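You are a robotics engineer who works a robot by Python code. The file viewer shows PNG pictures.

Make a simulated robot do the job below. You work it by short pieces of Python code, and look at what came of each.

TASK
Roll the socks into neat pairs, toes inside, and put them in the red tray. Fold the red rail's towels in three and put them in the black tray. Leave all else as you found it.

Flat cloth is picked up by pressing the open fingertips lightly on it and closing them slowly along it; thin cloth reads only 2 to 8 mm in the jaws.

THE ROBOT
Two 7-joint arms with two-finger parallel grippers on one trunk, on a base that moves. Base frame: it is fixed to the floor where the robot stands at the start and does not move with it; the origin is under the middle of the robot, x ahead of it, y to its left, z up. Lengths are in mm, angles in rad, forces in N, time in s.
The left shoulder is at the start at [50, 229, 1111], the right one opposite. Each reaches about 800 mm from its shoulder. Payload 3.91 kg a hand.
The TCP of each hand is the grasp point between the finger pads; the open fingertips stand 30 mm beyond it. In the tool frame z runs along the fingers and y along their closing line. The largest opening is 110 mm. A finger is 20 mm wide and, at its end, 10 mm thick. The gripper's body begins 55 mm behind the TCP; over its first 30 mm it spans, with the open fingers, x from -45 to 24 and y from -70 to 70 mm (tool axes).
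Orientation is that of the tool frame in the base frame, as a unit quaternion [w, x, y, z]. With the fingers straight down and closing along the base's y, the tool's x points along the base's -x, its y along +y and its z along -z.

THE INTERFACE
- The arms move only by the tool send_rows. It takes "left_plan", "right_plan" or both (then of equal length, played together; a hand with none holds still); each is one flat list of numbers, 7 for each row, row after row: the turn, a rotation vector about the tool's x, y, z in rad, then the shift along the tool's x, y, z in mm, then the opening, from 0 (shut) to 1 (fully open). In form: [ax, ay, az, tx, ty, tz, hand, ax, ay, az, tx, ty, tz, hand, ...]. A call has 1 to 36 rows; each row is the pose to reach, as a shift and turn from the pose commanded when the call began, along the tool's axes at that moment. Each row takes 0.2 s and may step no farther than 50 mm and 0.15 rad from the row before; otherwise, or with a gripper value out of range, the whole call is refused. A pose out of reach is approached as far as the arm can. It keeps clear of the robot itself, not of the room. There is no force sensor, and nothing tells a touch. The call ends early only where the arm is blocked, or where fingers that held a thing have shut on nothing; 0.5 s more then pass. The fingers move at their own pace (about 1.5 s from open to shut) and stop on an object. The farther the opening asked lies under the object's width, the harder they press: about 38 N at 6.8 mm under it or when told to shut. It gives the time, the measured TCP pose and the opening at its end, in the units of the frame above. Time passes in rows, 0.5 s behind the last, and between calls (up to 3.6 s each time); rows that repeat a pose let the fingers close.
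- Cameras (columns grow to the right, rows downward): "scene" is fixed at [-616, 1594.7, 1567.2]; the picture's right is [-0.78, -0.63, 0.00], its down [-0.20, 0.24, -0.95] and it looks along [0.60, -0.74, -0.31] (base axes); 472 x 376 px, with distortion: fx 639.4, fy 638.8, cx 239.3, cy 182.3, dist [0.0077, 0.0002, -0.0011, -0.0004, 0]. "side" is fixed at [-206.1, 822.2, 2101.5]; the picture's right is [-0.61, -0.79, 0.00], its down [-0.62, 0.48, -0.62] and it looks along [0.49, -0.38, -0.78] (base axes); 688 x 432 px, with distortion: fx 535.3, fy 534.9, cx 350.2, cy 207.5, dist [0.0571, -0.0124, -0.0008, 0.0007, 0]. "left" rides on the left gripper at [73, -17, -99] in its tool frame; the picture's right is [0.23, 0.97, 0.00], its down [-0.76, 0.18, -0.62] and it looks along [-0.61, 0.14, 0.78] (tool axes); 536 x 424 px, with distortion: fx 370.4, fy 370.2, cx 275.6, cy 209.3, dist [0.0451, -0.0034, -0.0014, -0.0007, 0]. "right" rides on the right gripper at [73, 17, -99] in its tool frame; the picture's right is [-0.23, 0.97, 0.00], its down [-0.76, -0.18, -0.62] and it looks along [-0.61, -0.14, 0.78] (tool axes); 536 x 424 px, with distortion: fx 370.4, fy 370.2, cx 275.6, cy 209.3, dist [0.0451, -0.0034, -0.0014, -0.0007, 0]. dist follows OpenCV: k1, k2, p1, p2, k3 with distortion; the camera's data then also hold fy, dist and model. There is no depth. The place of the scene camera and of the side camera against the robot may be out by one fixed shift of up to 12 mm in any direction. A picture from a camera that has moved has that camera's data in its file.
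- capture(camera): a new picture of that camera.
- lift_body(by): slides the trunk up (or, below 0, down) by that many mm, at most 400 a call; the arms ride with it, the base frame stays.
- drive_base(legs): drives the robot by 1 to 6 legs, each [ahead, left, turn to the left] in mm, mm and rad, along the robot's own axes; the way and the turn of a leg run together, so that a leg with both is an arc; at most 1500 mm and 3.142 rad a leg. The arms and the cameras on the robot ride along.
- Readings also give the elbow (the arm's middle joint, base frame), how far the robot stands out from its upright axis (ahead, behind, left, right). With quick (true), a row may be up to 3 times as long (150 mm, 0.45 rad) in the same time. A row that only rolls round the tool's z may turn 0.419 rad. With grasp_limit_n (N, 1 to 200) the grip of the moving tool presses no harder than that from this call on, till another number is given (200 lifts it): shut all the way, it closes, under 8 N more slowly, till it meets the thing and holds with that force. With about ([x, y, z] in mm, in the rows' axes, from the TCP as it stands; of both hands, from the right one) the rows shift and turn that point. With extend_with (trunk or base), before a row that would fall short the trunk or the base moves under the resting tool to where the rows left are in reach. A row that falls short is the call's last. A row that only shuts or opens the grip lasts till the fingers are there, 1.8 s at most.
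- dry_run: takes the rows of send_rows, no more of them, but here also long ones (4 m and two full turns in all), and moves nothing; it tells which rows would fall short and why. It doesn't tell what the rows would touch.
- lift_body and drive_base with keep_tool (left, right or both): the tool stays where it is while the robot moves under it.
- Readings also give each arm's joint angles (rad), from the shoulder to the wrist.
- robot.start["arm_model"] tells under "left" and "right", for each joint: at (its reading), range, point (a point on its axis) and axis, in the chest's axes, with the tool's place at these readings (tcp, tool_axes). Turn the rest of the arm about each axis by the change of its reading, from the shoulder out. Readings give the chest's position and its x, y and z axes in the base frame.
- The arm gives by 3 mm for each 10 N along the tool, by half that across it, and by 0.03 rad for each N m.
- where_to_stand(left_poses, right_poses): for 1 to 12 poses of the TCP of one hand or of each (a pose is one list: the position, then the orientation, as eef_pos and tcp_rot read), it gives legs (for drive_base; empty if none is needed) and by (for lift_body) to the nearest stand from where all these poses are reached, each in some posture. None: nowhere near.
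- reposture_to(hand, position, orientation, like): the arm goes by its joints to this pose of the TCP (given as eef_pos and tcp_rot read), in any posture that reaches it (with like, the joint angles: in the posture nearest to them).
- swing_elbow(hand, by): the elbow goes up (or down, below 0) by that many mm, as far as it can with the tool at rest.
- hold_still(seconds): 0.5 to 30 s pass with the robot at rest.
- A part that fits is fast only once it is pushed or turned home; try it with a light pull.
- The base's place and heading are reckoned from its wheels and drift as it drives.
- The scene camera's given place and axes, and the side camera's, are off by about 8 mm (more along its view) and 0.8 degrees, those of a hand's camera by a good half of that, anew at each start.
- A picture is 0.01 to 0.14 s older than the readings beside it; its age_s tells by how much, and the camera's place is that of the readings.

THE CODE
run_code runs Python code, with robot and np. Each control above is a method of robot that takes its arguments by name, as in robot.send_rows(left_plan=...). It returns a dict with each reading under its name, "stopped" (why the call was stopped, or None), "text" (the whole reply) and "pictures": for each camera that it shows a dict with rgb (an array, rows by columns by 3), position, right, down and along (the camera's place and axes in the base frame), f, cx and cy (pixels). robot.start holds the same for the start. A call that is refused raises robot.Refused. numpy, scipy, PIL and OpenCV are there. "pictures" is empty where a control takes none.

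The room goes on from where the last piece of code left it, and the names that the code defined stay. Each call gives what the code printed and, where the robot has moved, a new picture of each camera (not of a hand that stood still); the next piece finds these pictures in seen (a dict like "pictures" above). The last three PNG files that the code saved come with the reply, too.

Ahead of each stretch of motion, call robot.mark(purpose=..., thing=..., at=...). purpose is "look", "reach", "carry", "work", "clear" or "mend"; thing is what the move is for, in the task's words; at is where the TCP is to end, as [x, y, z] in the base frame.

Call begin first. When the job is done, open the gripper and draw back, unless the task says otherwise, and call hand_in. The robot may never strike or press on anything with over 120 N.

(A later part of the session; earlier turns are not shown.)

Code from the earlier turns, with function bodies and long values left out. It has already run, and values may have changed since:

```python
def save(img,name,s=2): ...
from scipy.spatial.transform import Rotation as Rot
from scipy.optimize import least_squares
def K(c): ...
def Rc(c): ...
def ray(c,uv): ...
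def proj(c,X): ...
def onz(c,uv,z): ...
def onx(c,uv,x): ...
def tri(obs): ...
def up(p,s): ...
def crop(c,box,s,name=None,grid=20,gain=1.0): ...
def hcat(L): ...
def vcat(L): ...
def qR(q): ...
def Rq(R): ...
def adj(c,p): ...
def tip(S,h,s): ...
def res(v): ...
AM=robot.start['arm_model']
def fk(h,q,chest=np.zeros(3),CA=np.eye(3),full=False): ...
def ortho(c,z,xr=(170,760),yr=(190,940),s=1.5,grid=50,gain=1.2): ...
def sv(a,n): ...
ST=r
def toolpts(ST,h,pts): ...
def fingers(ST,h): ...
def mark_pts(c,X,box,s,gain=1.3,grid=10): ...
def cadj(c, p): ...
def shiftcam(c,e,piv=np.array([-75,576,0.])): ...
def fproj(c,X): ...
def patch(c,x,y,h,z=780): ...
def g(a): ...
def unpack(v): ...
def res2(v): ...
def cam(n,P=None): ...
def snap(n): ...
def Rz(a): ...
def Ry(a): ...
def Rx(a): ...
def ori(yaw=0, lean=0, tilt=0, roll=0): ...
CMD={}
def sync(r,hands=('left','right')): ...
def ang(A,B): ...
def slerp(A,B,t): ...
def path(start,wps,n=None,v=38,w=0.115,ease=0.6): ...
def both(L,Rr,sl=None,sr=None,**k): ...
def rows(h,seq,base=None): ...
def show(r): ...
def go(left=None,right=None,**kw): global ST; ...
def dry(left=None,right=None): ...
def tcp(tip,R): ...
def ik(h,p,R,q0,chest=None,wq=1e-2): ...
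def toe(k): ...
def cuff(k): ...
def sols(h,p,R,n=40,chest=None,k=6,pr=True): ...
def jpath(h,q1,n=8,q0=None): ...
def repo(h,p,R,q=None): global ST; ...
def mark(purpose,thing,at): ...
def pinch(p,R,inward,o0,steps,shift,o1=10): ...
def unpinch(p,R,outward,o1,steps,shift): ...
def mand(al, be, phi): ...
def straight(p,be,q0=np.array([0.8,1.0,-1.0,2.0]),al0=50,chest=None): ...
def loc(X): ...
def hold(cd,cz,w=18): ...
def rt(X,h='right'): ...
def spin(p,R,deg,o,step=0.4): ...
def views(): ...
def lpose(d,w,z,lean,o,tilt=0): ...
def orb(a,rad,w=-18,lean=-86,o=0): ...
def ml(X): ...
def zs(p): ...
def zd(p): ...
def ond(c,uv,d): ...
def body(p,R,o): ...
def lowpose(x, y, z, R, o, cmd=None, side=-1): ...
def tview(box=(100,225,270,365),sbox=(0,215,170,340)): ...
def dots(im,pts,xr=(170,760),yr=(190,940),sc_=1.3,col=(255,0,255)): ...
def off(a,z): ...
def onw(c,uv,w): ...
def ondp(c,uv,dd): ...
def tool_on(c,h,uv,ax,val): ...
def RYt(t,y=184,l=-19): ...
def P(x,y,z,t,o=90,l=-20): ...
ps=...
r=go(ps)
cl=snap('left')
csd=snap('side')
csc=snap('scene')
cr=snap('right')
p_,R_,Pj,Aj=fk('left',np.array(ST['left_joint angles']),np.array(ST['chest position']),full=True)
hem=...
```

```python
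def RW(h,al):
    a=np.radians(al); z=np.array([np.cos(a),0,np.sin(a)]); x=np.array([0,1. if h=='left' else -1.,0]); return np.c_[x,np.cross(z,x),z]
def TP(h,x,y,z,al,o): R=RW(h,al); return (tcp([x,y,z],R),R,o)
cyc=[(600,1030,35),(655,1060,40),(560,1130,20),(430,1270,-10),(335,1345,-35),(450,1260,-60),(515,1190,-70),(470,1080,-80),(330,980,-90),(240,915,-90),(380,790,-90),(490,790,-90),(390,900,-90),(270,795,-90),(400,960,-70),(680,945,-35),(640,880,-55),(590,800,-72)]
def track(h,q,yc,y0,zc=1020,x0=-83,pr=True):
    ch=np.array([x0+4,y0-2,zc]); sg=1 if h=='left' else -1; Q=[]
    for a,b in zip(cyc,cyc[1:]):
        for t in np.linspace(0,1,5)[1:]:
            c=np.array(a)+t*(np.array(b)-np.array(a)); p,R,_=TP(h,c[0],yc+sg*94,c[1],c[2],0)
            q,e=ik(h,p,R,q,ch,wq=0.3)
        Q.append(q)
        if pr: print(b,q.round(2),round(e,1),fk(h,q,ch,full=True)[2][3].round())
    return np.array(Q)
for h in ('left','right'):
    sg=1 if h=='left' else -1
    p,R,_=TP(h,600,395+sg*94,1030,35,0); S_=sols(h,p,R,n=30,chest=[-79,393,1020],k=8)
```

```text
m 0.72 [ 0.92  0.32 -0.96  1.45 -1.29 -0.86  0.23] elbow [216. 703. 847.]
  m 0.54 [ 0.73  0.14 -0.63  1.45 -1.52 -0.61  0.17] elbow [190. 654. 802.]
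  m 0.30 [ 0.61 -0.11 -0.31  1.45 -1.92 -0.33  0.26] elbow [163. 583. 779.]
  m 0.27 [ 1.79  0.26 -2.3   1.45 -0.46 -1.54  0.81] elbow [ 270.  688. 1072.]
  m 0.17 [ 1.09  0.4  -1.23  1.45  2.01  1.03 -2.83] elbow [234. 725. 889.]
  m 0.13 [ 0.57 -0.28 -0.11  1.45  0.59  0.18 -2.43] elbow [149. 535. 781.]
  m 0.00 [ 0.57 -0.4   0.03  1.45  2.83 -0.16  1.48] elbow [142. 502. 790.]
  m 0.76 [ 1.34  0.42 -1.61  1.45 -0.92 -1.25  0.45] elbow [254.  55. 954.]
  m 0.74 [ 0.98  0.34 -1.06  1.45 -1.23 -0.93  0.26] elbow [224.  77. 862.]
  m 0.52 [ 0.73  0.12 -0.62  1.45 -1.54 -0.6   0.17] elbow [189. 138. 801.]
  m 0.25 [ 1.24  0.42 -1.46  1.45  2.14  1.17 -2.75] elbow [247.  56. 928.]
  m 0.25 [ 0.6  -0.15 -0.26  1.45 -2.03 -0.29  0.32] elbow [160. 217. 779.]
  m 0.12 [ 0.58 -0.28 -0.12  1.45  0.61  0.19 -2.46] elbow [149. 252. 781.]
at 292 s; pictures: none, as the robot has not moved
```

```python
def ikel(h,p,R,q0,ch,ez):
    lo,hi=np.array(AM[h]['range']).T
    def f(q):
        pp,RR,Pj,_=fk(h,q,ch,full=True); return np.r_[(pp-p),300*Rot.from_matrix(R.T@RR).as_rotvec(),0.3*(q-q0),0.01*(Pj[3][2]-ez)]
    s_=least_squares(f,np.clip(q0,lo+.03,hi-.03),bounds=(lo+.02,hi-.02)); return s_.x,np.linalg.norm(s_.fun[:6])
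def track(h,q,yc,y0,zc=1020,x0=-83):
    ch=np.array([x0+4,y0-2,zc]); sg=1 if h=='left' else -1
    for a,b in zip(cyc,cyc[1:]):
        for t in np.linspace(0,1,5)[1:]:
            c=np.array(a)+t*(np.array(b)-np.array(a)); p,R,_=TP(h,c[0],yc+sg*94,c[1],c[2],0)
            q,e=ikel(h,p,R,q,ch,0.5*(zc+(p-190*R[:,2])[2])-20)
        print(b,q.round(2),round(e,1),fk(h,q,ch,full=True)[2][3].round())
qT=np.array([1.34,0.42,-1.61,1.45,-0.92,-1.25,0.45])
track('left',qT,395,395); print(); track('right',qT,395,395)
```

```text
(655, 1060, 40) [ 1.33  0.29 -1.48  1.09 -1.11 -1.08  0.62] 0.0 [266. 691. 950.]
(560, 1130, 20) [ 1.55  0.55 -1.44  1.82 -0.31 -1.25 -0.02] 0.0 [ 246.  767. 1017.]
(430, 1270, -10) [ 1.98  0.45 -1.01  1.85  0.74 -1.77 -0.52] 0.0 [ 230.  741. 1144.]
(335, 1345, -35) [ 2.47  0.32 -1.1   1.33  1.39 -1.99 -0.62] 0.0 [ 151.  703. 1260.]
(450, 1260, -60) [ 2.3   0.11 -1.2   0.75  1.42 -1.99 -0.93] 0.0 [ 198.  638. 1232.]
(515, 1190, -70) [ 2.21 -0.16 -1.04  0.13  1.13 -1.91 -1.28] 4.0 [ 207.  555. 1210.]
(470, 1080, -80) [ 2.11 -0.22 -1.84  0.05  1.95 -1.99 -1.28] 49.3 [ 230.  536. 1168.]
(330, 980, -90) [ 1.8   0.5  -1.27  1.74  1.86 -1.93 -0.25] 0.0 [ 243.  755. 1090.]
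(240, 915, -90) [ 1.69  0.59 -1.27  2.17  1.86 -1.81  0.05] 0.0 [ 236.  779. 1058.]
(380, 790, -90) [ 1.47  0.52 -1.48  1.71  1.49 -1.63 -0.39] 0.0 [249. 759. 995.]
(490, 790, -90) [ 1.48  0.3  -1.44  1.14  1.45 -1.63 -0.75] 0.0 [272. 695. 995.]
(390, 900, -90) [ 1.66  0.48 -1.38  1.61  1.66 -1.8  -0.42] 0.0 [ 254.  748. 1050.]
(270, 795, -90) [ 1.48  0.62 -1.49  2.14  1.52 -1.63 -0.06] 0.0 [233. 787. 997.]
(400, 960, -70) [ 1.75  0.53 -1.31  1.82  1.47 -1.78 -0.31] 0.0 [ 243.  763. 1074.]
(680, 945, -35) [ 1.58  0.26 -1.4   1.05  0.77 -1.06 -0.65] 0.0 [ 275.  684. 1026.]
(640, 880, -55) [ 1.56  0.22 -1.38  0.95  1.04 -1.26 -0.81] 0.0 [ 278.  671. 1020.]
(590, 800, -72) [ 1.48  0.2  -1.4   0.9   1.2  -1.39 -0.87] 0.0 [278. 664. 995.]

(655, 1060, 40) [ 1.33  0.28 -1.48  1.09 -1.11 -1.08  0.62] 0.0 [266.  99. 950.]
(560, 1130, 20) [ 1.55  0.54 -1.44  1.81 -0.31 -1.25 -0.02] 0.0 [ 247.   22. 1017.]
(430, 1270, -10) [ 1.98  0.43 -1.01  1.84  0.73 -1.78 -0.52] 0.0 [ 232.   50. 1144.]
(335, 1345, -35) [ 2.47  0.31 -1.1   1.32  1.39 -1.99 -0.61] 0.0 [ 152.   86. 1261.]
(450, 1260, -60) [ 2.3   0.1  -1.19  0.74  1.41 -1.99 -0.93] 0.0 [ 198.  152. 1232.]
(515, 1190, -70) [ 2.21 -0.17 -0.96  0.13  1.05 -1.92 -1.27] 4.7 [ 207.  233. 1210.]
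(470, 1080, -80) [ 2.12 -0.23 -2.5   0.05  2.61 -1.97 -1.29] 48.5 [ 234.  248. 1163.]
(330, 980, -90) [ 1.8   0.49 -1.27  1.74  1.85 -1.93 -0.24] 0.0 [ 245.   35. 1090.]
(240, 915, -90) [ 1.69  0.58 -1.27  2.16  1.86 -1.81  0.06] 0.0 [ 238.   11. 1058.]
(380, 790, -90) [ 1.48  0.51 -1.48  1.71  1.49 -1.63 -0.38] 0.0 [250.  30. 995.]
(490, 790, -90) [ 1.48  0.29 -1.44  1.13  1.45 -1.63 -0.74] 0.0 [273.  94. 995.]
(390, 900, -90) [ 1.66  0.47 -1.38  1.61  1.66 -1.8  -0.41] 0.0 [ 255.   42. 1050.]
(270, 795, -90) [ 1.48  0.61 -1.49  2.14  1.52 -1.63 -0.05] 0.0 [236.   3. 997.]
(400, 960, -70) [ 1.75  0.52 -1.3   1.82  1.46 -1.78 -0.31] 0.0 [ 244.   27. 1074.]
(680, 945, -35) [ 1.58  0.25 -1.4   1.05  0.77 -1.07 -0.65] 0.0 [ 276.  105. 1026.]
(640, 880, -55) [ 1.56  0.21 -1.38  0.95  1.04 -1.26 -0.81] 0.0 [ 278.  119. 1020.]
(590, 800, -72) [ 1.48  0.19 -1.4   0.89  1.2  -1.39 -0.87] 0.0 [278. 126. 995.]
at 292 s; pictures: none, as the robot has not moved
```

```python
DZ=85; DY=102
pre={}
for h,y in (('left',861),('right',674)):
    p,R,_=TP(h,585+3,y-DY,1020+DZ,35,0)
    q,e=ikel(h,p,R,qT,np.array(ST['chest position']),1110-70); pre[h]=(p,R,q); print(h,q.round(2),e)
    q0=np.array(ST[h+'_joint angles'])
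    for t in np.linspace(0,1,9):
        pp,RR,Pj,_=fk(h,q0+t*(q-q0),np.array(ST['chest position']),full=True); print('  tip',(pp+30*RR[:,2]).round(),'cam',(pp+RR@[85,0,-99]).round(),'elb',Pj[3].round())
```

```text
left [ 1.3   0.68 -1.6   1.59 -1.   -1.2   0.55] 0.0001602928623600293
  tip [589. 769. 882.] cam [ 609.  778. 1035.] elb [ 248.  952. 1125.]
  tip [598. 707. 890.] cam [ 603.  755. 1037.] elb [ 246.  956. 1114.]
  tip [604. 658. 915.] cam [ 594.  741. 1044.] elb [ 243.  960. 1103.]
  tip [607. 625. 953.] cam [ 583.  739. 1054.] elb [ 240.  964. 1092.]
  tip [609. 614. 996.] cam [ 570.  749. 1062.] elb [ 237.  968. 1081.]
  tip [ 610.  625. 1039.] cam [ 554.  767. 1065.] elb [ 233.  972. 1070.]
  tip [ 608.  656. 1074.] cam [ 535.  792. 1061.] elb [ 229.  976. 1060.]
  tip [ 602.  703. 1097.] cam [ 511.  819. 1050.] elb [ 224.  980. 1050.]
  tip [ 588.  759. 1105.] cam [ 482.  844. 1031.] elb [ 218.  984. 1040.]
right [ 1.35  0.19 -1.67  1.32 -0.87 -1.36  0.39] 0.00017149225677028627
  tip [ 393.  547. 1032.] cam [ 260.  471. 1044.] elb [ 139.   93. 1039.]
  tip [ 442.  552. 1040.] cam [ 305.  487. 1071.] elb [ 164.  113. 1033.]
  tip [ 484.  556. 1046.] cam [ 351.  492. 1091.] elb [ 187.  136. 1028.]
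  tip [ 521.  559. 1052.] cam [ 393.  488. 1102.] elb [ 208.  161. 1026.]
  tip [ 550.  561. 1058.] cam [ 427.  480. 1103.] elb [ 227.  188. 1025.]
  tip [ 572.  563. 1066.] cam [ 451.  472. 1094.] elb [ 244.  216. 1027.]
  tip [ 586.  566. 1077.] cam [ 466.  468. 1077.] elb [ 257.  247. 1029.]
  tip [ 591.  568. 1090.] cam [ 476.  472. 1054.] elb [ 267.  278. 1034.]
  tip [ 588.  572. 1105.] cam [ 482.  487. 1031.] elb [ 274.  309. 1039.]
at 292 s; pictures: none, as the robot has not moved
```

```python
for h,y in (('left',861),('right',674)):
    p,R,_=TP(h,578,y-DY,1015+DZ,35,0)
    mark('reach','teal towel',p+[-3,DY,-DZ])
    r=repo(h,p,R,pre[h][2])
r=robot.lift_body(by=-DZ); sync(r); ST=r; show(r)
r=robot.drive_base(legs=[[-3,DY,0]]); sync(r); ST=r; show(r); print(r['text'][-420:])
cl,cr=snap('left'),snap('right')
sv(hcat([crop(cl,(0,0,536,330),1.8,gain=1.6),crop(cr,(0,0,536,330),1.8,gain=1.6)]),'a.png')
```

```text
Traceback (most recent call last):
  File "code122", line 4, in <module>
    r=repo(h,p,R,pre[h][2])
  File "code13", line 5, in repo
    r=robot.reposture_to(**k); ST=r
Refused: it found no way there; nothing moved
at 292 s; pictures: scene, side
```

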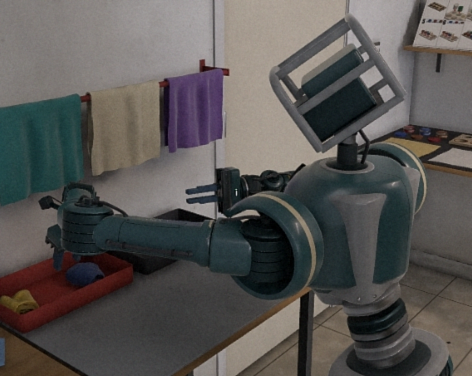

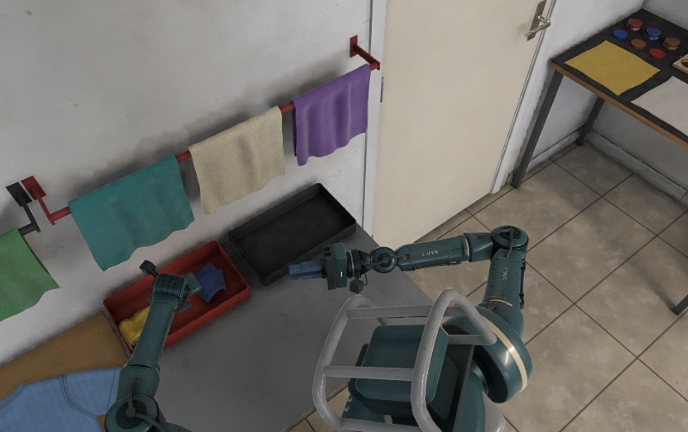

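```python
def jrows(h,q0,q1,n,o0,o1,ch=None):
    ch=np.array(ST['chest position']) if ch is None else ch
    p0,R0=fk(h,q0,ch); dp=CMD[h][0]-p0; dR=CMD[h][1]@R0.T; out=[]
    for k in range(1,n+1):
        u=k/n; t=u-0.3*np.sin(2*np.pi*u)/(2*np.pi); p,R=fk(h,q0+t*(q1-q0),ch); out.append((p+dp,slerp(dR,np.eye(3),t)@R,o0+(o1-o0)*t))
    return out
q0=np.array(ST['left_joint angles'])
p,R,_=TP('left',578,759,1100,35,0); q,e=ikel('left',p,R,qT,np.array(ST['chest position']),1040)
L=jrows('left',q0,q,28,44,44); print(max(ang(a[1],b[1]) for a,b in zip(L,L[1:])))
r=dry(L)
r=dry(path(CMD['left'],[(p,R,44)],n=30))
print(robot.where_to_stand(left_poses=[list(map(float,p))+Rq(R)])['text'])
```

```text
0.10593810237415163
every row is in reach
every row is in reach
legs: []
by: 0.0
at 292 s; pictures: scene, side
```

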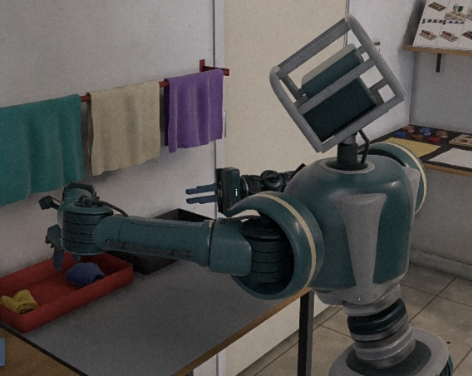

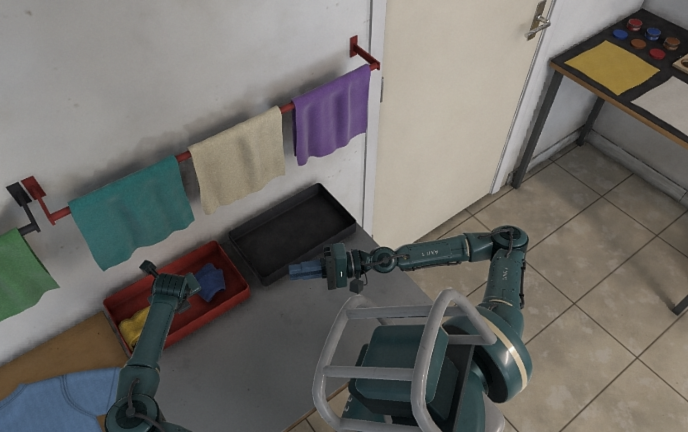

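```python
for x in (545,500,450):
    p,R,_=TP('left',x,759,1090,35,0); q,e=ikel('left',p,R,qT,np.array(ST['chest position']),1060)
    try:
        mark('reach','teal towel',p+[-3,DY,-DZ]); r=repo('left',p,R,q); print('ok',x); break
    except robot.Refused as ex: print(x,ex,q.round(2))
```

```text
545 it found no way there; nothing moved [ 1.37  0.74 -1.78  1.76 -0.96 -1.37  0.55]
500 it found no way there; nothing moved [ 1.36  0.81 -1.81  1.94 -0.98 -1.45  0.47]
450 it found no way there; nothing moved [ 1.35  0.87 -1.85  2.12 -1.02 -1.55  0.38]
at 292 s; pictures: scene, side
```

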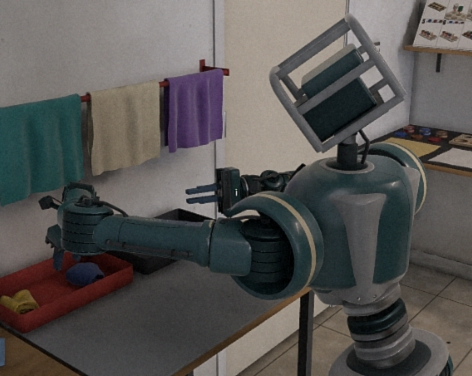

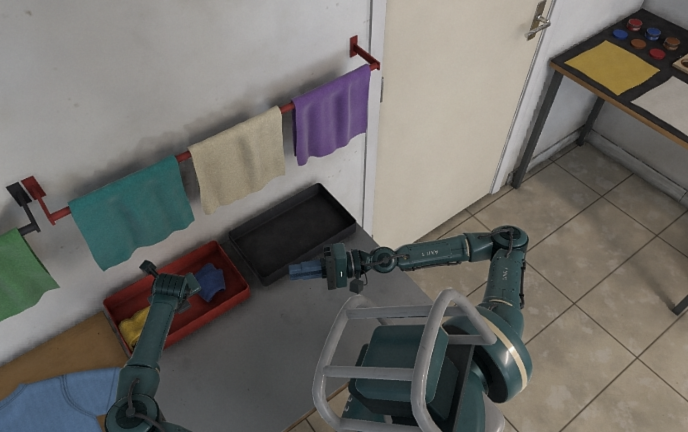

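```python
q0=np.array(ST['left_joint angles']); qm=np.array([1.56,0.78,-1.76,1.68,-1.6,0.72,0.72])
L=jrows('left',q0,qm,7,44,45); print([ (a[0]+30*a[1][:,2]).round().tolist() for a in L], max(ang(a[1],b[1]) for a,b in zip(L,L[1:])))
r=dry(L)
if 'every row' in r['text']:
    mark('clear','red tray',L[-1][0]); r=go(L)
    for x in (578,540):
        p,R,_=TP('left',x,759,1100,35,0); q,e=ikel('left',p,R,qT,np.array(ST['chest position']),1050)
        try:
            mark('reach','teal towel',p+[-3,DY,-DZ]); r=repo('left',p,R,q); print('ok',x); break
        except robot.Refused as ex: print(x,ex,q.round(2))
```

```text
[[581.0, 759.0, 877.0], [570.0, 747.0, 873.0], [554.0, 733.0, 869.0], [536.0, 717.0, 867.0], [517.0, 703.0, 867.0], [502.0, 692.0, 868.0], [490.0, 684.0, 870.0]] 0.08039564766783631
every row is in reach
left [478.  698.  893.8] err [-0.37 -0.28  0.52] 0.009 grip 43.8 q [1.532, 0.778, -1.724, 1.677, -1.625, 0.744, 0.726] elb [209.0, 1007.9, 1099.1]
right [ 380.   520.  1032.3] err [ 0.   0.  -0.2] 0.004 grip 11.5 q [1.136, 1.018, -1.346, 2.14, -0.873, -0.005, -2.396] elb [138.9, 93.0, 1038.9]
t 293.3 chest [-75.5, 576.0, 1110.9] stopped: None
578 it found no way there; nothing moved [ 1.33  0.69 -1.67  1.63 -0.98 -1.25  0.57]
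540 it found no way there; nothing moved [ 1.32  0.76 -1.69  1.8  -0.98 -1.32  0.49]
at 293 s; pictures: scene, left, side
```

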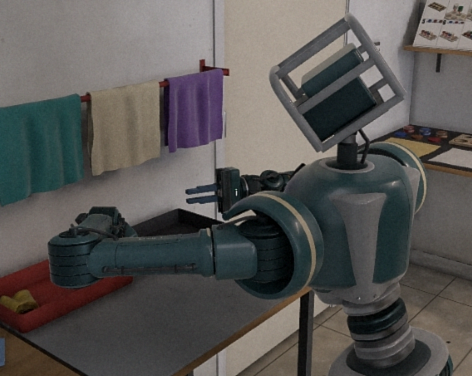

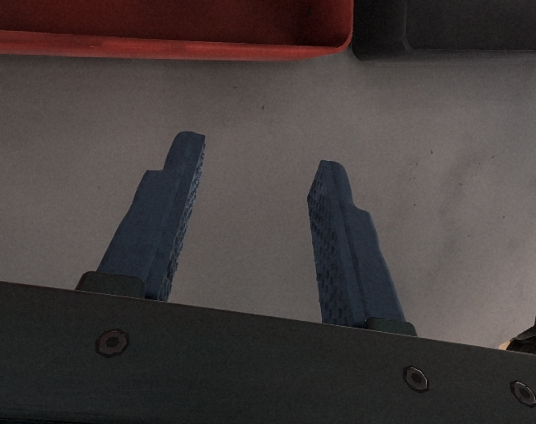

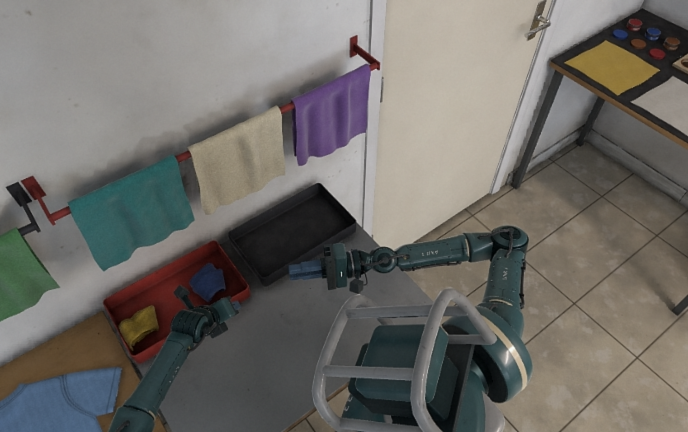

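```python
ch=np.array(ST['chest position'])
pL,RLr,_=TP('left',578,759,1100,35,0); qL,e=ikel('left',pL,RLr,qT,ch,1050)
pR,RRr,_=TP('right',578,572,1100,35,0); qR_,e=ikel('right',pR,RRr,qT,ch,1050)
L=jrows('left',np.array(ST['left_joint angles']),qL,20,45,45)
Rr=jrows('right',np.array(ST['right_joint angles']),qR_,28,12,45)
L=L+[L[-1]]*14; Rr=[CMD['right']]*6+Rr
print(max(ang(a[1],b[1]) for a,b in zip(L,L[1:])),max(ang(a[1],b[1]) for a,b in zip(Rr,Rr[1:])))
def cloud(a):
    p,R,o=a; P_=[[x,y,z] for x in(-47,24) for y in(-70,0,70) for z in(-55,-110)]+[[0,s*(o/2+10),z] for s in(-1,1) for z in(30,0,-30)]+[[95,0,-99],[0,0,-150],[0,0,-190]]
    return p+np.array(P_)@R.T
for a,b in list(zip(L,Rr))[::2]:
    A_,B_=cloud(a),cloud(b); print((a[0]+30*a[1][:,2]).round(),(b[0]+30*b[1][:,2]).round(),round(np.linalg.norm(A_[:,None]-B_[None],axis=2).min()),A_[:,0].max().round(),B_[:,0].max().round(),A_[:,2].min().round())
r=dry(L,Rr)
```

```text
0.13016519004761645 0.1345568045001439
[493. 671. 876.] [ 394.  547. 1032.] 130 526.0 405.0 862.0
[502. 647. 894.] [ 394.  547. 1032.] 111 527.0 405.0 876.0
[512. 624. 920.] [ 394.  547. 1032.] 92 527.0 405.0 889.0
[526. 608. 954.] [ 404.  548. 1034.] 75 537.0 415.0 900.0
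[542. 605. 994.] [ 423.  550. 1037.] 68 554.0 435.0 917.0
[ 558.  618. 1034.] [ 444.  553. 1039.] 78 572.0 455.0 931.0
[ 571.  646. 1065.] [ 467.  555. 1042.] 94 586.0 476.0 942.0
[ 579.  680. 1085.] [ 490.  557. 1045.] 100 595.0 501.0 951.0
[ 581.  714. 1095.] [ 514.  560. 1048.] 110 599.0 526.0 957.0
[ 580.  744. 1099.] [ 535.  561. 1051.] 123 598.0 548.0 961.0
[ 578.  759. 1099.] [ 554.  563. 1056.] 116 596.0 567.0 962.0
[ 578.  759. 1099.] [ 567.  565. 1062.] 100 596.0 580.0 962.0
[ 578.  759. 1099.] [ 576.  566. 1068.] 95 596.0 589.0 962.0
[ 578.  759. 1099.] [ 581.  567. 1076.] 94 596.0 595.0 962.0
[ 578.  759. 1099.] [ 582.  569. 1083.] 92 596.0 597.0 962.0
[ 578.  759. 1099.] [ 582.  570. 1090.] 90 596.0 598.0 962.0
[ 578.  759. 1099.] [ 579.  571. 1097.] 91 596.0 597.0 962.0
every row is in reach
at 293 s; pictures: scene, side
```

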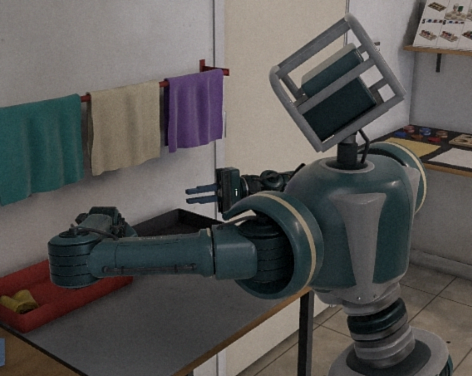

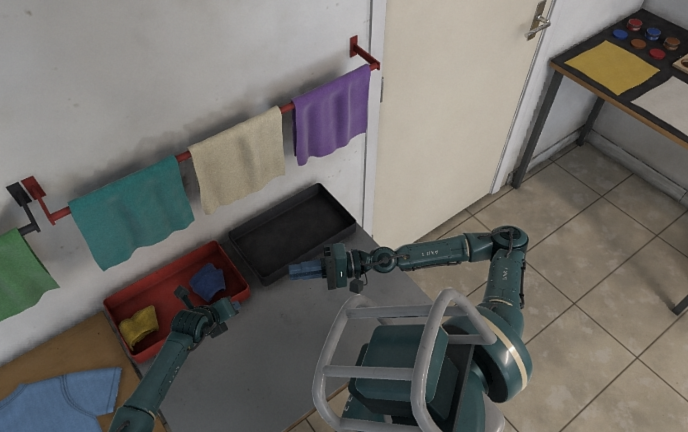

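```python
mark('reach','teal towel',pL+[-3,DY,-DZ])
r=go(L,Rr)
print(qL.round(2),qR_.round(2))
```

```text
left [ 553.5  758.5 1081.8] err [ 0.33 -0.1  -0.33] 0.002 grip 43.8 q [0.457, -0.049, -0.096, 1.628, -2.419, -0.131, 0.789] elb [129.0, 787.9, 841.0]
right [ 552.3  571.9 1083.2] err [-0.65  0.24  0.24] 0.001 grip 45.1 q [0.642, -0.138, -0.595, 1.368, -1.805, -0.62, 0.168] elb [171.0, 401.1, 876.1]
t 301.4 chest [-75.7, 576.0, 1110.4] stopped: None
[ 1.33  0.69 -1.67  1.63 -0.98 -1.25  0.57] [ 1.38  0.19 -1.74  1.37 -0.83 -1.43  0.41]
at 301 s; pictures: scene, right, left, side
```

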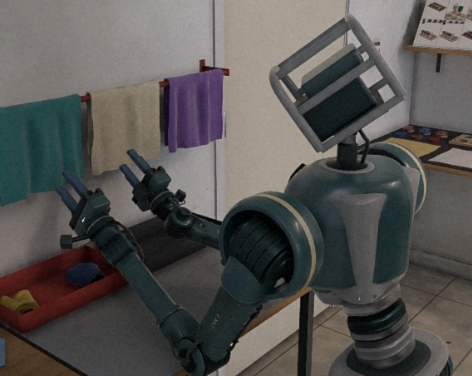

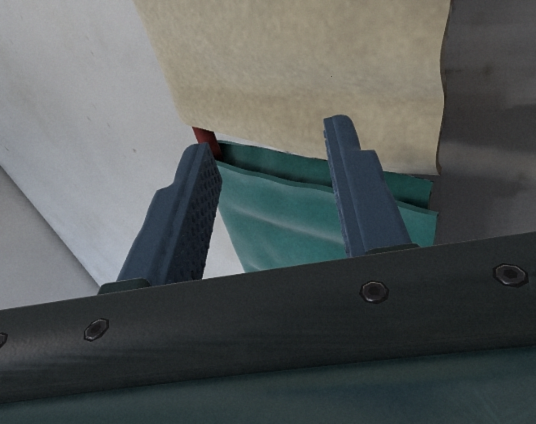

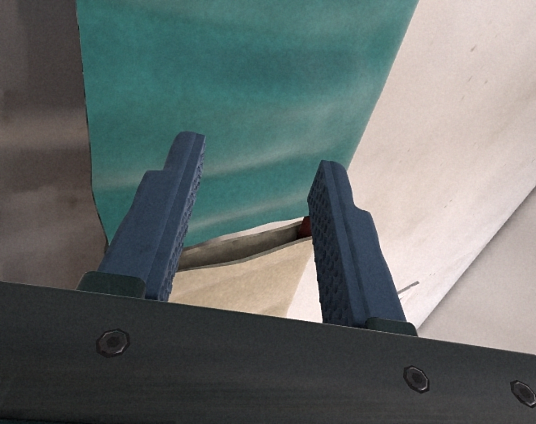

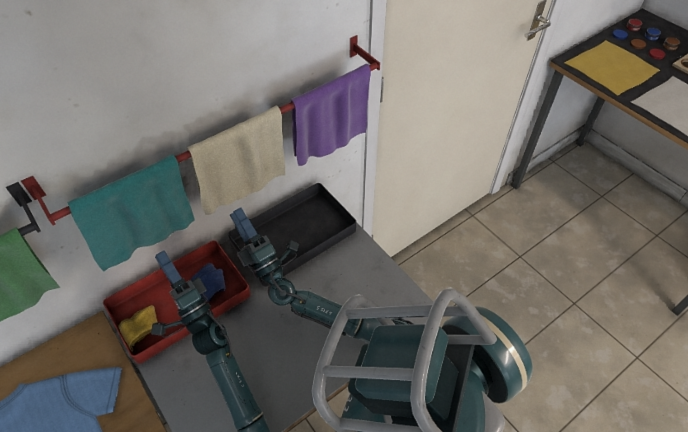

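```python
mark('reach','teal towel',CMD['left'][0]+[-3,DY,0])
r=robot.swing_elbow(hand='left',by=190); ST=r; show(r); print(r['text'].splitlines()[-1])
if r['left_elbow'][1]>850:
    r=robot.swing_elbow(hand='right',by=150); ST=r; show(r)
    r=robot.drive_base(legs=[[-3,DY,0]]); sync(r); ST=r; show(r); print(r['robot x, y, heading'])
    cl,cr=snap('left'),snap('right')
    sv(hcat([crop(cl,(0,0,536,330),1.8,gain=1.6),crop(cr,(0,0,536,330),1.8,gain=1.6)]),'a.png')
```

```text
left [ 553.4  759.1 1082. ] err [ 0.23  0.5  -0.13] 0.005 grip 43.8 q [1.253, 0.696, -1.566, 1.63, -1.031, -1.203, 0.531] elb [213.2, 987.9, 1032.1]
right [ 552.7  571.6 1082.8] err [-0.25 -0.06 -0.16] 0.002 grip 45.1 q [0.644, -0.136, -0.595, 1.368, -1.805, -0.621, 0.169] elb [170.8, 400.0, 876.1]
t 304.3 chest [-75.6, 576.1, 1110.2] stopped: None
chest axes: [[1.0, -0.0008, -0.0001], [0.0008, 1.0, -0.0001], [0.0001, 0.0001, 1.0]]
left [ 553.2  758.5 1082.4] err [ 0.03 -0.1   0.27] 0.005 grip 43.8 q [1.251, 0.696, -1.564, 1.628, -1.033, -1.201, 0.531] elb [213.2, 987.9, 1032.1]
right [ 553.   571.  1082.8] err [ 0.05 -0.66 -0.16] 0.003 grip 45.1 q [1.276, 0.204, -1.595, 1.37, -0.944, -1.344, 0.339] elb [268.0, 303.9, 1020.0]
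t 306.2 chest [-75.6, 576.0, 1110.6] stopped: None
left [ 550.1  859.6 1082.3] err [0. 0. 0.] 0.000 grip 43.8 q [1.251, 0.696, -1.564, 1.63, -1.033, -1.201, 0.531] elb [210.1, 1089.9, 1032.1]
right [ 549.4  672.7 1082.6] err [0. 0. 0.] 0.000 grip 45.1 q [1.274, 0.202, -1.592, 1.37, -0.944, -1.342, 0.337] elb [264.0, 406.0, 1020.1]
t 307.9 chest [-78.9, 678.2, 1110.6] stopped: None
[-80.1, 679.2, -0.003]
at 308 s; pictures: scene, right, left, side, a.png
```

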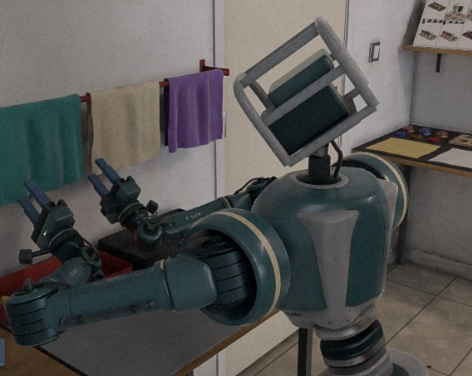

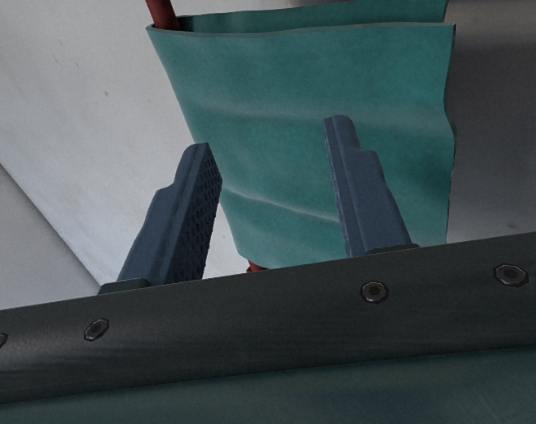

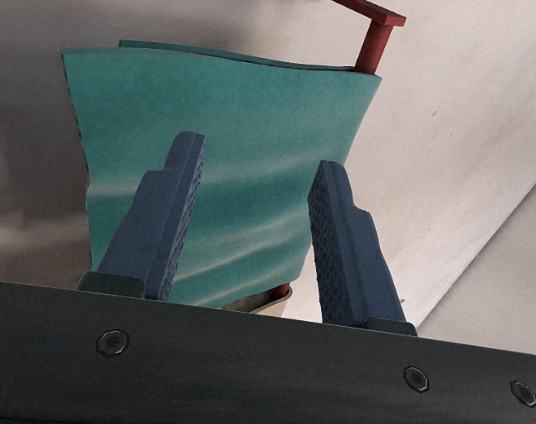

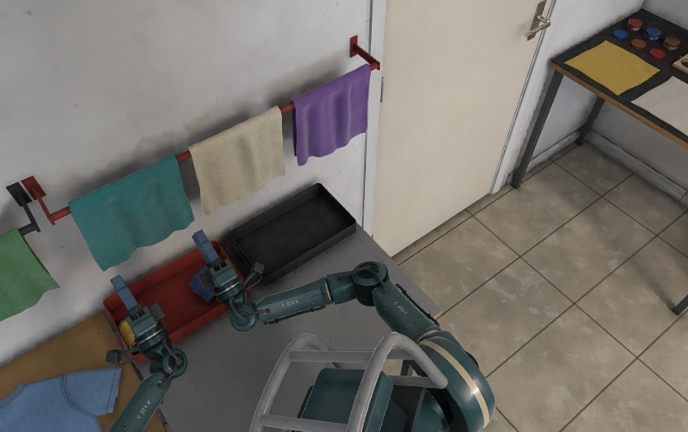

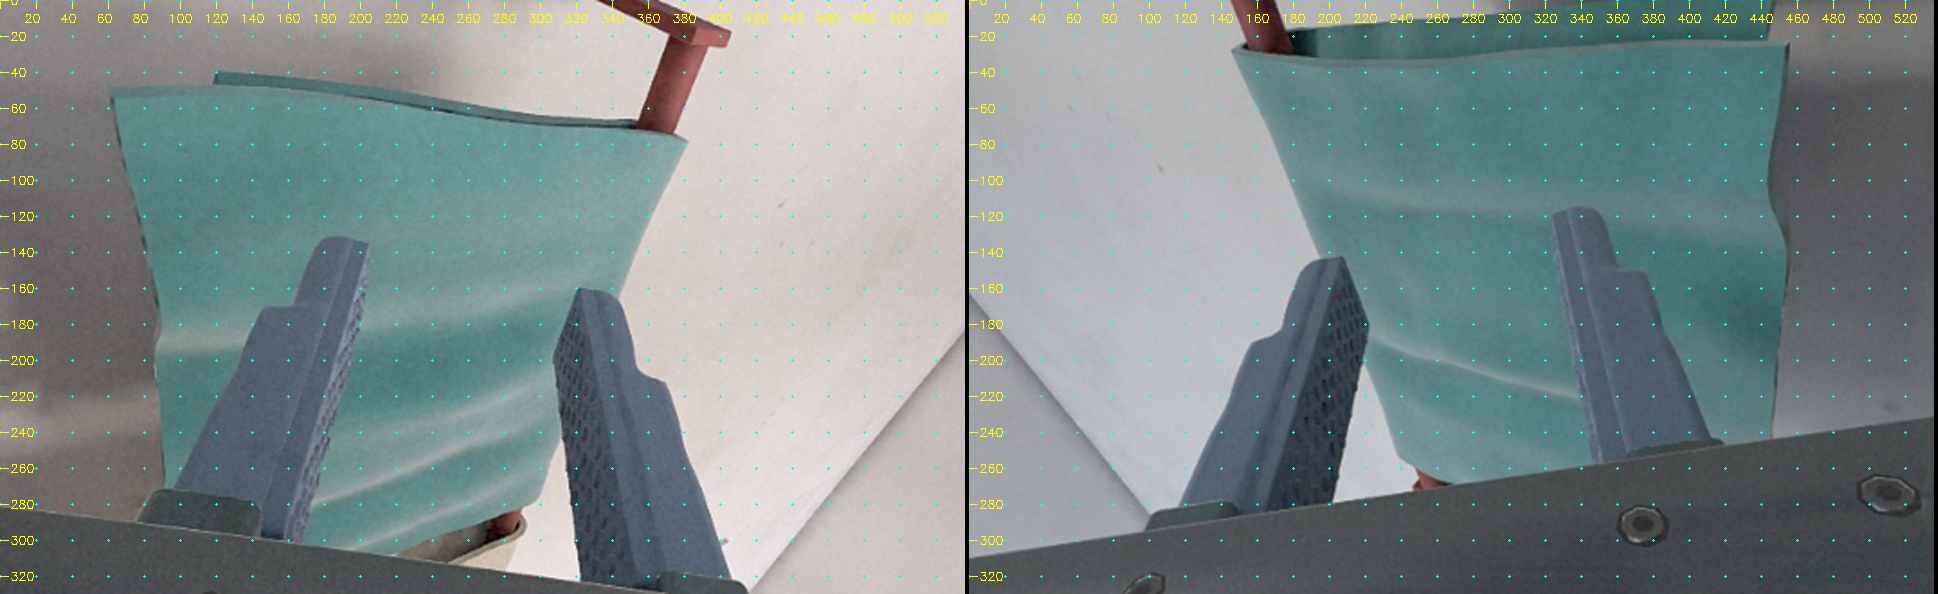

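```python
csd=snap('side'); csc=snap('scene')
sv(hcat([crop(cl,(40,20,160,140),7,gain=1.6,grid=10),crop(cr,(380,0,500,120),7,gain=1.6,grid=10)]),'a.png')
for nm,o_ in (('FL',[(csd,(103.5,270.5)),(cl,(61.5,49))]),('FR',[(csd,(194,219.5)),(cr,(455.5,24)),(csc,(83,177))])):
    X,e=tri(o_); print(nm,X.round(1),e)
print('BL',[onx(cl,(119,40),x).round() for x in (665,675,685)])
for uv in ((68,75),(73,100),(78,125),(83,150)): print('L',onz(cl,uv,1046).round(1))
for uv in ((452,50),(447,75),(444,100),(454,130)): print('R',onz(cr,uv,1049).round(1))
```

```text
FL [ 641.6  880.2 1048. ] [array([ 0.2, -0. ]), array([ 0.1, -0.9])]
FR [ 650.7  653.4 1050.5] [array([-0.4, -0.3]), array([2.4, 2.4]), array([ 0.7, -0.2])]
BL [array([ 665.,  876., 1076.]), array([ 675.,  873., 1079.]), array([ 685.,  870., 1082.])]
L [ 626.4  876.6 1046. ]
L [ 623.3  868.6 1046. ]
L [ 619.9  860.3 1046. ]
L [ 616.3  851.7 1046. ]
R [ 639.   658.4 1049. ]
R [ 634.7  666.7 1049. ]
R [ 633.1  676.6 1049. ]
R [ 653.9  702.3 1049. ]
at 308 s; pictures: a.png
```

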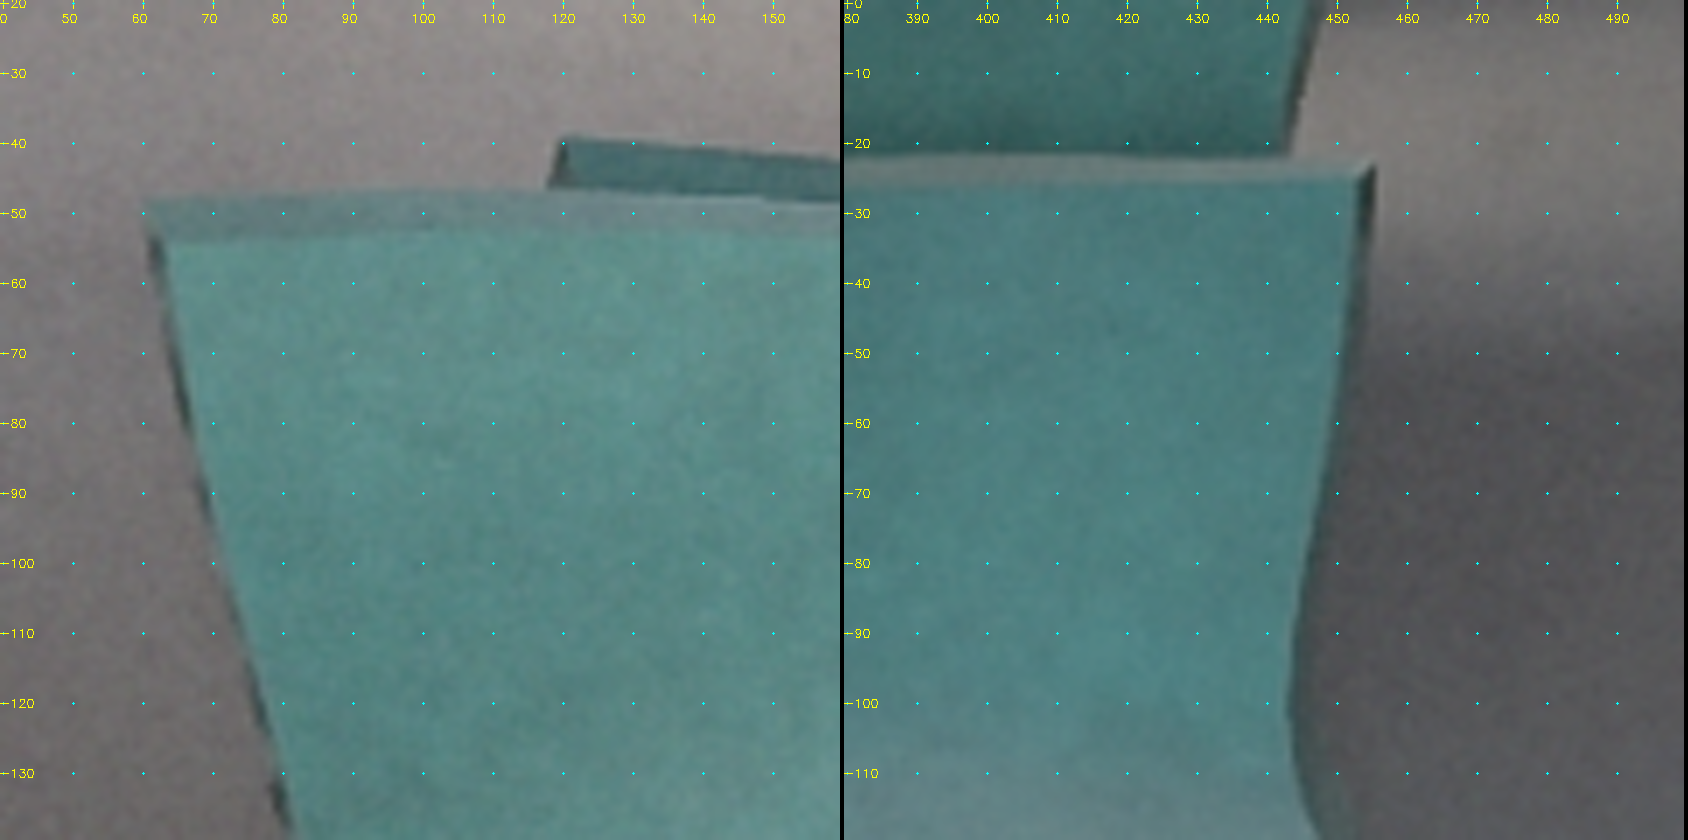

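```python
def LP(h,x,y,z,al,o,cmd=None):
    # lower (far, when fingers point up) pad's tip at x,z
    a=np.radians(al); n=np.array([-np.sin(a),0,np.cos(a)]); R=RW(h,al)
    return (tcp(np.array([x,y,z])+n*o/2,R),R,o if cmd is None else cmd)
G={'left':(644,860.,1048),'right':(643,674.,1050)}
def hp(h,dx,dz,o,al=38,cmd=None): g=G[h]; return LP(h,g[0]+dx,g[1],g[2]+dz,al,o,cmd)
W={h:[hp(h,-35,-8,45,36),hp(h,-12,-14,45),hp(h,9,-6,45)] for h in G}
L,Rr=both(W['left'],W['right'],v=22); print(len(L))
r=dry(L,Rr)
if 'every row' in r['text']:
    mark('reach','teal towel',L[-1][0]); r=go(L,Rr,grasp_limit_n=200)
    cl,cr=snap('left'),snap('right')
    sv(hcat([crop(cl,(60,0,460,300),2.3,gain=1.6),crop(cr,(100,0,500,300),2.3,gain=1.6)]),'a.png')
```

```text
5
every row is in reach
left [ 615.2  860.5 1041.6] err [-0.31  0.5   0.34] 0.005 grip 43.8 q [1.211, 0.49, -1.569, 1.175, -1.203, -1.154, 0.808] elb [236.0, 1035.0, 1011.1]
right [ 614.7  675.1 1043. ] err [ 0.19  1.1  -0.26] 0.005 grip 45.1 q [1.237, 0.005, -1.625, 0.836, -1.096, -1.23, 0.677] elb [263.0, 468.0, 1008.0]
t 309.4 chest [-79.0, 678.7, 1110.6] stopped: None
at 309 s; pictures: scene, right, left, side, a.png
```

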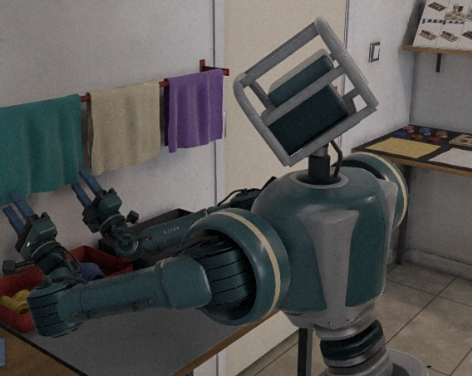

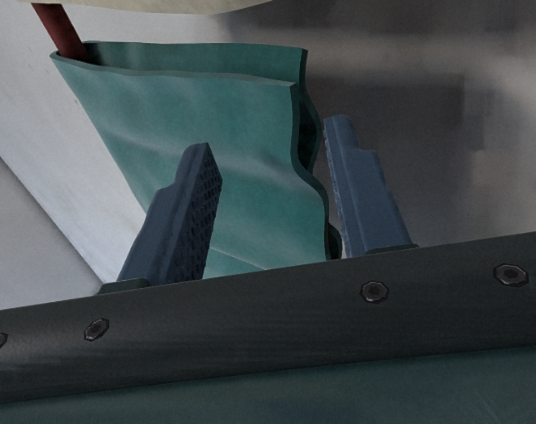

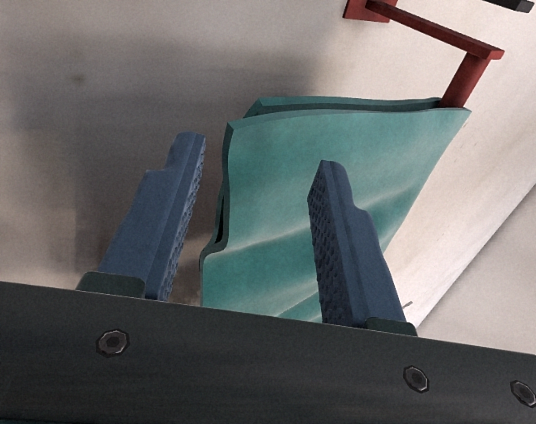

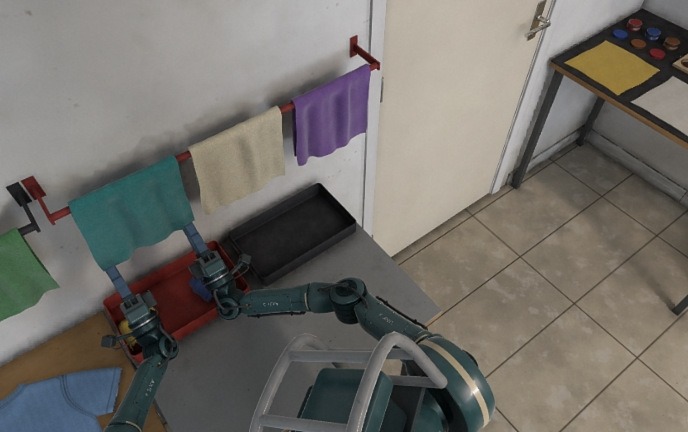

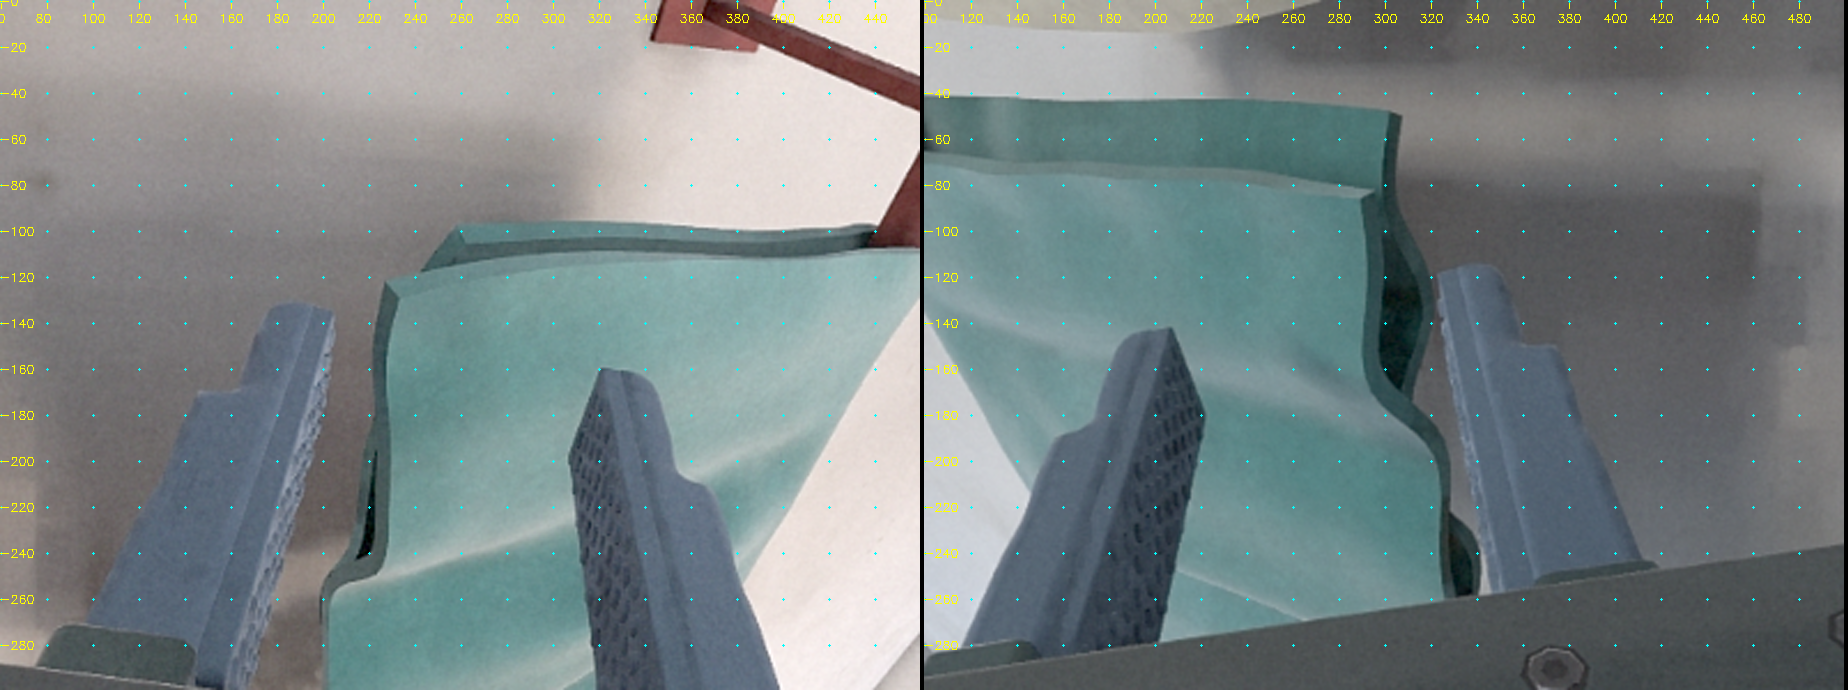

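```python
def ony(c,uv,y):
    d=ray(c,uv); return c['position']+d*(y-c['position'][1])/d[1]
for nm,o_ in (('FL',[(csd,(103.5,270.5)),(cl,(228,124))]),('FR',[(csd,(194,219.5)),(cr,(292,84))])):
    X,e=tri(o_); print(nm,X.round(1),e)
print('BL',[ony(cl,(259,100),y).round() for y in (872,876,880)]); print('BR',[ony(cr,(304,49),y).round() for y in (648,652,656)])
for uv in ((226,140),(225,160),(226,180),(226,200)): print('L',onz(cl,uv,1047.5).round(1))
for uv in ((293,100),(295,120),(294,140),(294,160)): print('R',onz(cr,uv,1050).round(1))
print('pads',onz(cl,(205,135),1042).round(1),onz(cr,(323,119),1044).round(1))
```

```text
FL [ 644.4  880.4 1044.7] [array([ 0.1, -0. ]), array([ 0.1, -0.6])]
FR [ 649.3  652.3 1050.9] [array([ 0.2, -0.3]), array([0.7, 2.2])]
BL [array([ 675.,  872., 1082.]), array([ 667.,  876., 1076.]), array([ 660.,  880., 1069.])]
BR [array([ 674.,  648., 1062.]), array([ 684.,  652., 1070.]), array([ 695.,  656., 1079.])]
L [ 647.7  871.6 1047.5]
L [ 646.2  863.7 1047.5]
L [ 643.4  856.3 1047.5]
L [ 641.1  848.  1047.5]
R [ 646.8  656.4 1050. ]
R [ 645.6  664.  1050. ]
R [ 642.6  671.  1050. ]
R [ 640.1  678.6 1050. ]
pads [ 653.4  871.2 1042. ] [ 655.1  667.8 1044. ]
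at 309 s; pictures: none, as the robot has not moved
```

```python
G={'left':(644,860.,1045),'right':(643,674.,1050.5)}
def grab(h): return [hp(h,14,3,45),hp(h,17,12,44),hp(h,17,13,32),hp(h,17,13,20),hp(h,17,13,9),hp(h,17,13,3,cmd=0),hp(h,17,13,3,cmd=0)]
L,Rr=grab('left'),grab('right')
mark('reach','teal towel',L[-1][0]); r=go(L[:5],Rr[:5]); r=go(L[5:],Rr[5:],grasp_limit_n=20)
cl,cr=snap('left'),snap('right')
sv(hcat([crop(cl,(60,0,460,300),2.3,gain=1.6),crop(cr,(100,0,500,300),2.3,gain=1.6)]),'a.png')
```

```text
left [ 634.4  860.9 1042.9] err [-0.19  0.9  -0.18] 0.005 grip 10.8 q [1.239, 0.435, -1.599, 1.052, -1.201, -1.133, 0.878] elb [245.1, 1018.9, 1016.0]
right [ 632.8  674.5 1048.8] err [-0.79  0.5   0.22] 0.003 grip 9.4 q [1.255, -0.059, -1.623, 0.684, -1.11, -1.178, 0.754] elb [262.9, 487.0, 1013.1]
t 310.9 chest [-79.1, 678.7, 1110.6] stopped: None
left [ 636.3  860.2 1040.9] err [-0.14  0.2   0.19] 0.004 grip 8.8 q [1.237, 0.424, -1.6, 1.033, -1.208, -1.133, 0.888] elb [246.1, 1016.0, 1015.0]
right [ 635.1  674.8 1046.6] err [-0.34  0.8   0.39] 0.005 grip 3.1 q [1.251, -0.072, -1.627, 0.654, -1.117, -1.173, 0.773] elb [262.0, 491.0, 1012.9]
t 312.2 chest [-79.0, 678.6, 1110.6] stopped: None
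at 312 s; pictures: scene, right, left, side, a.png
```

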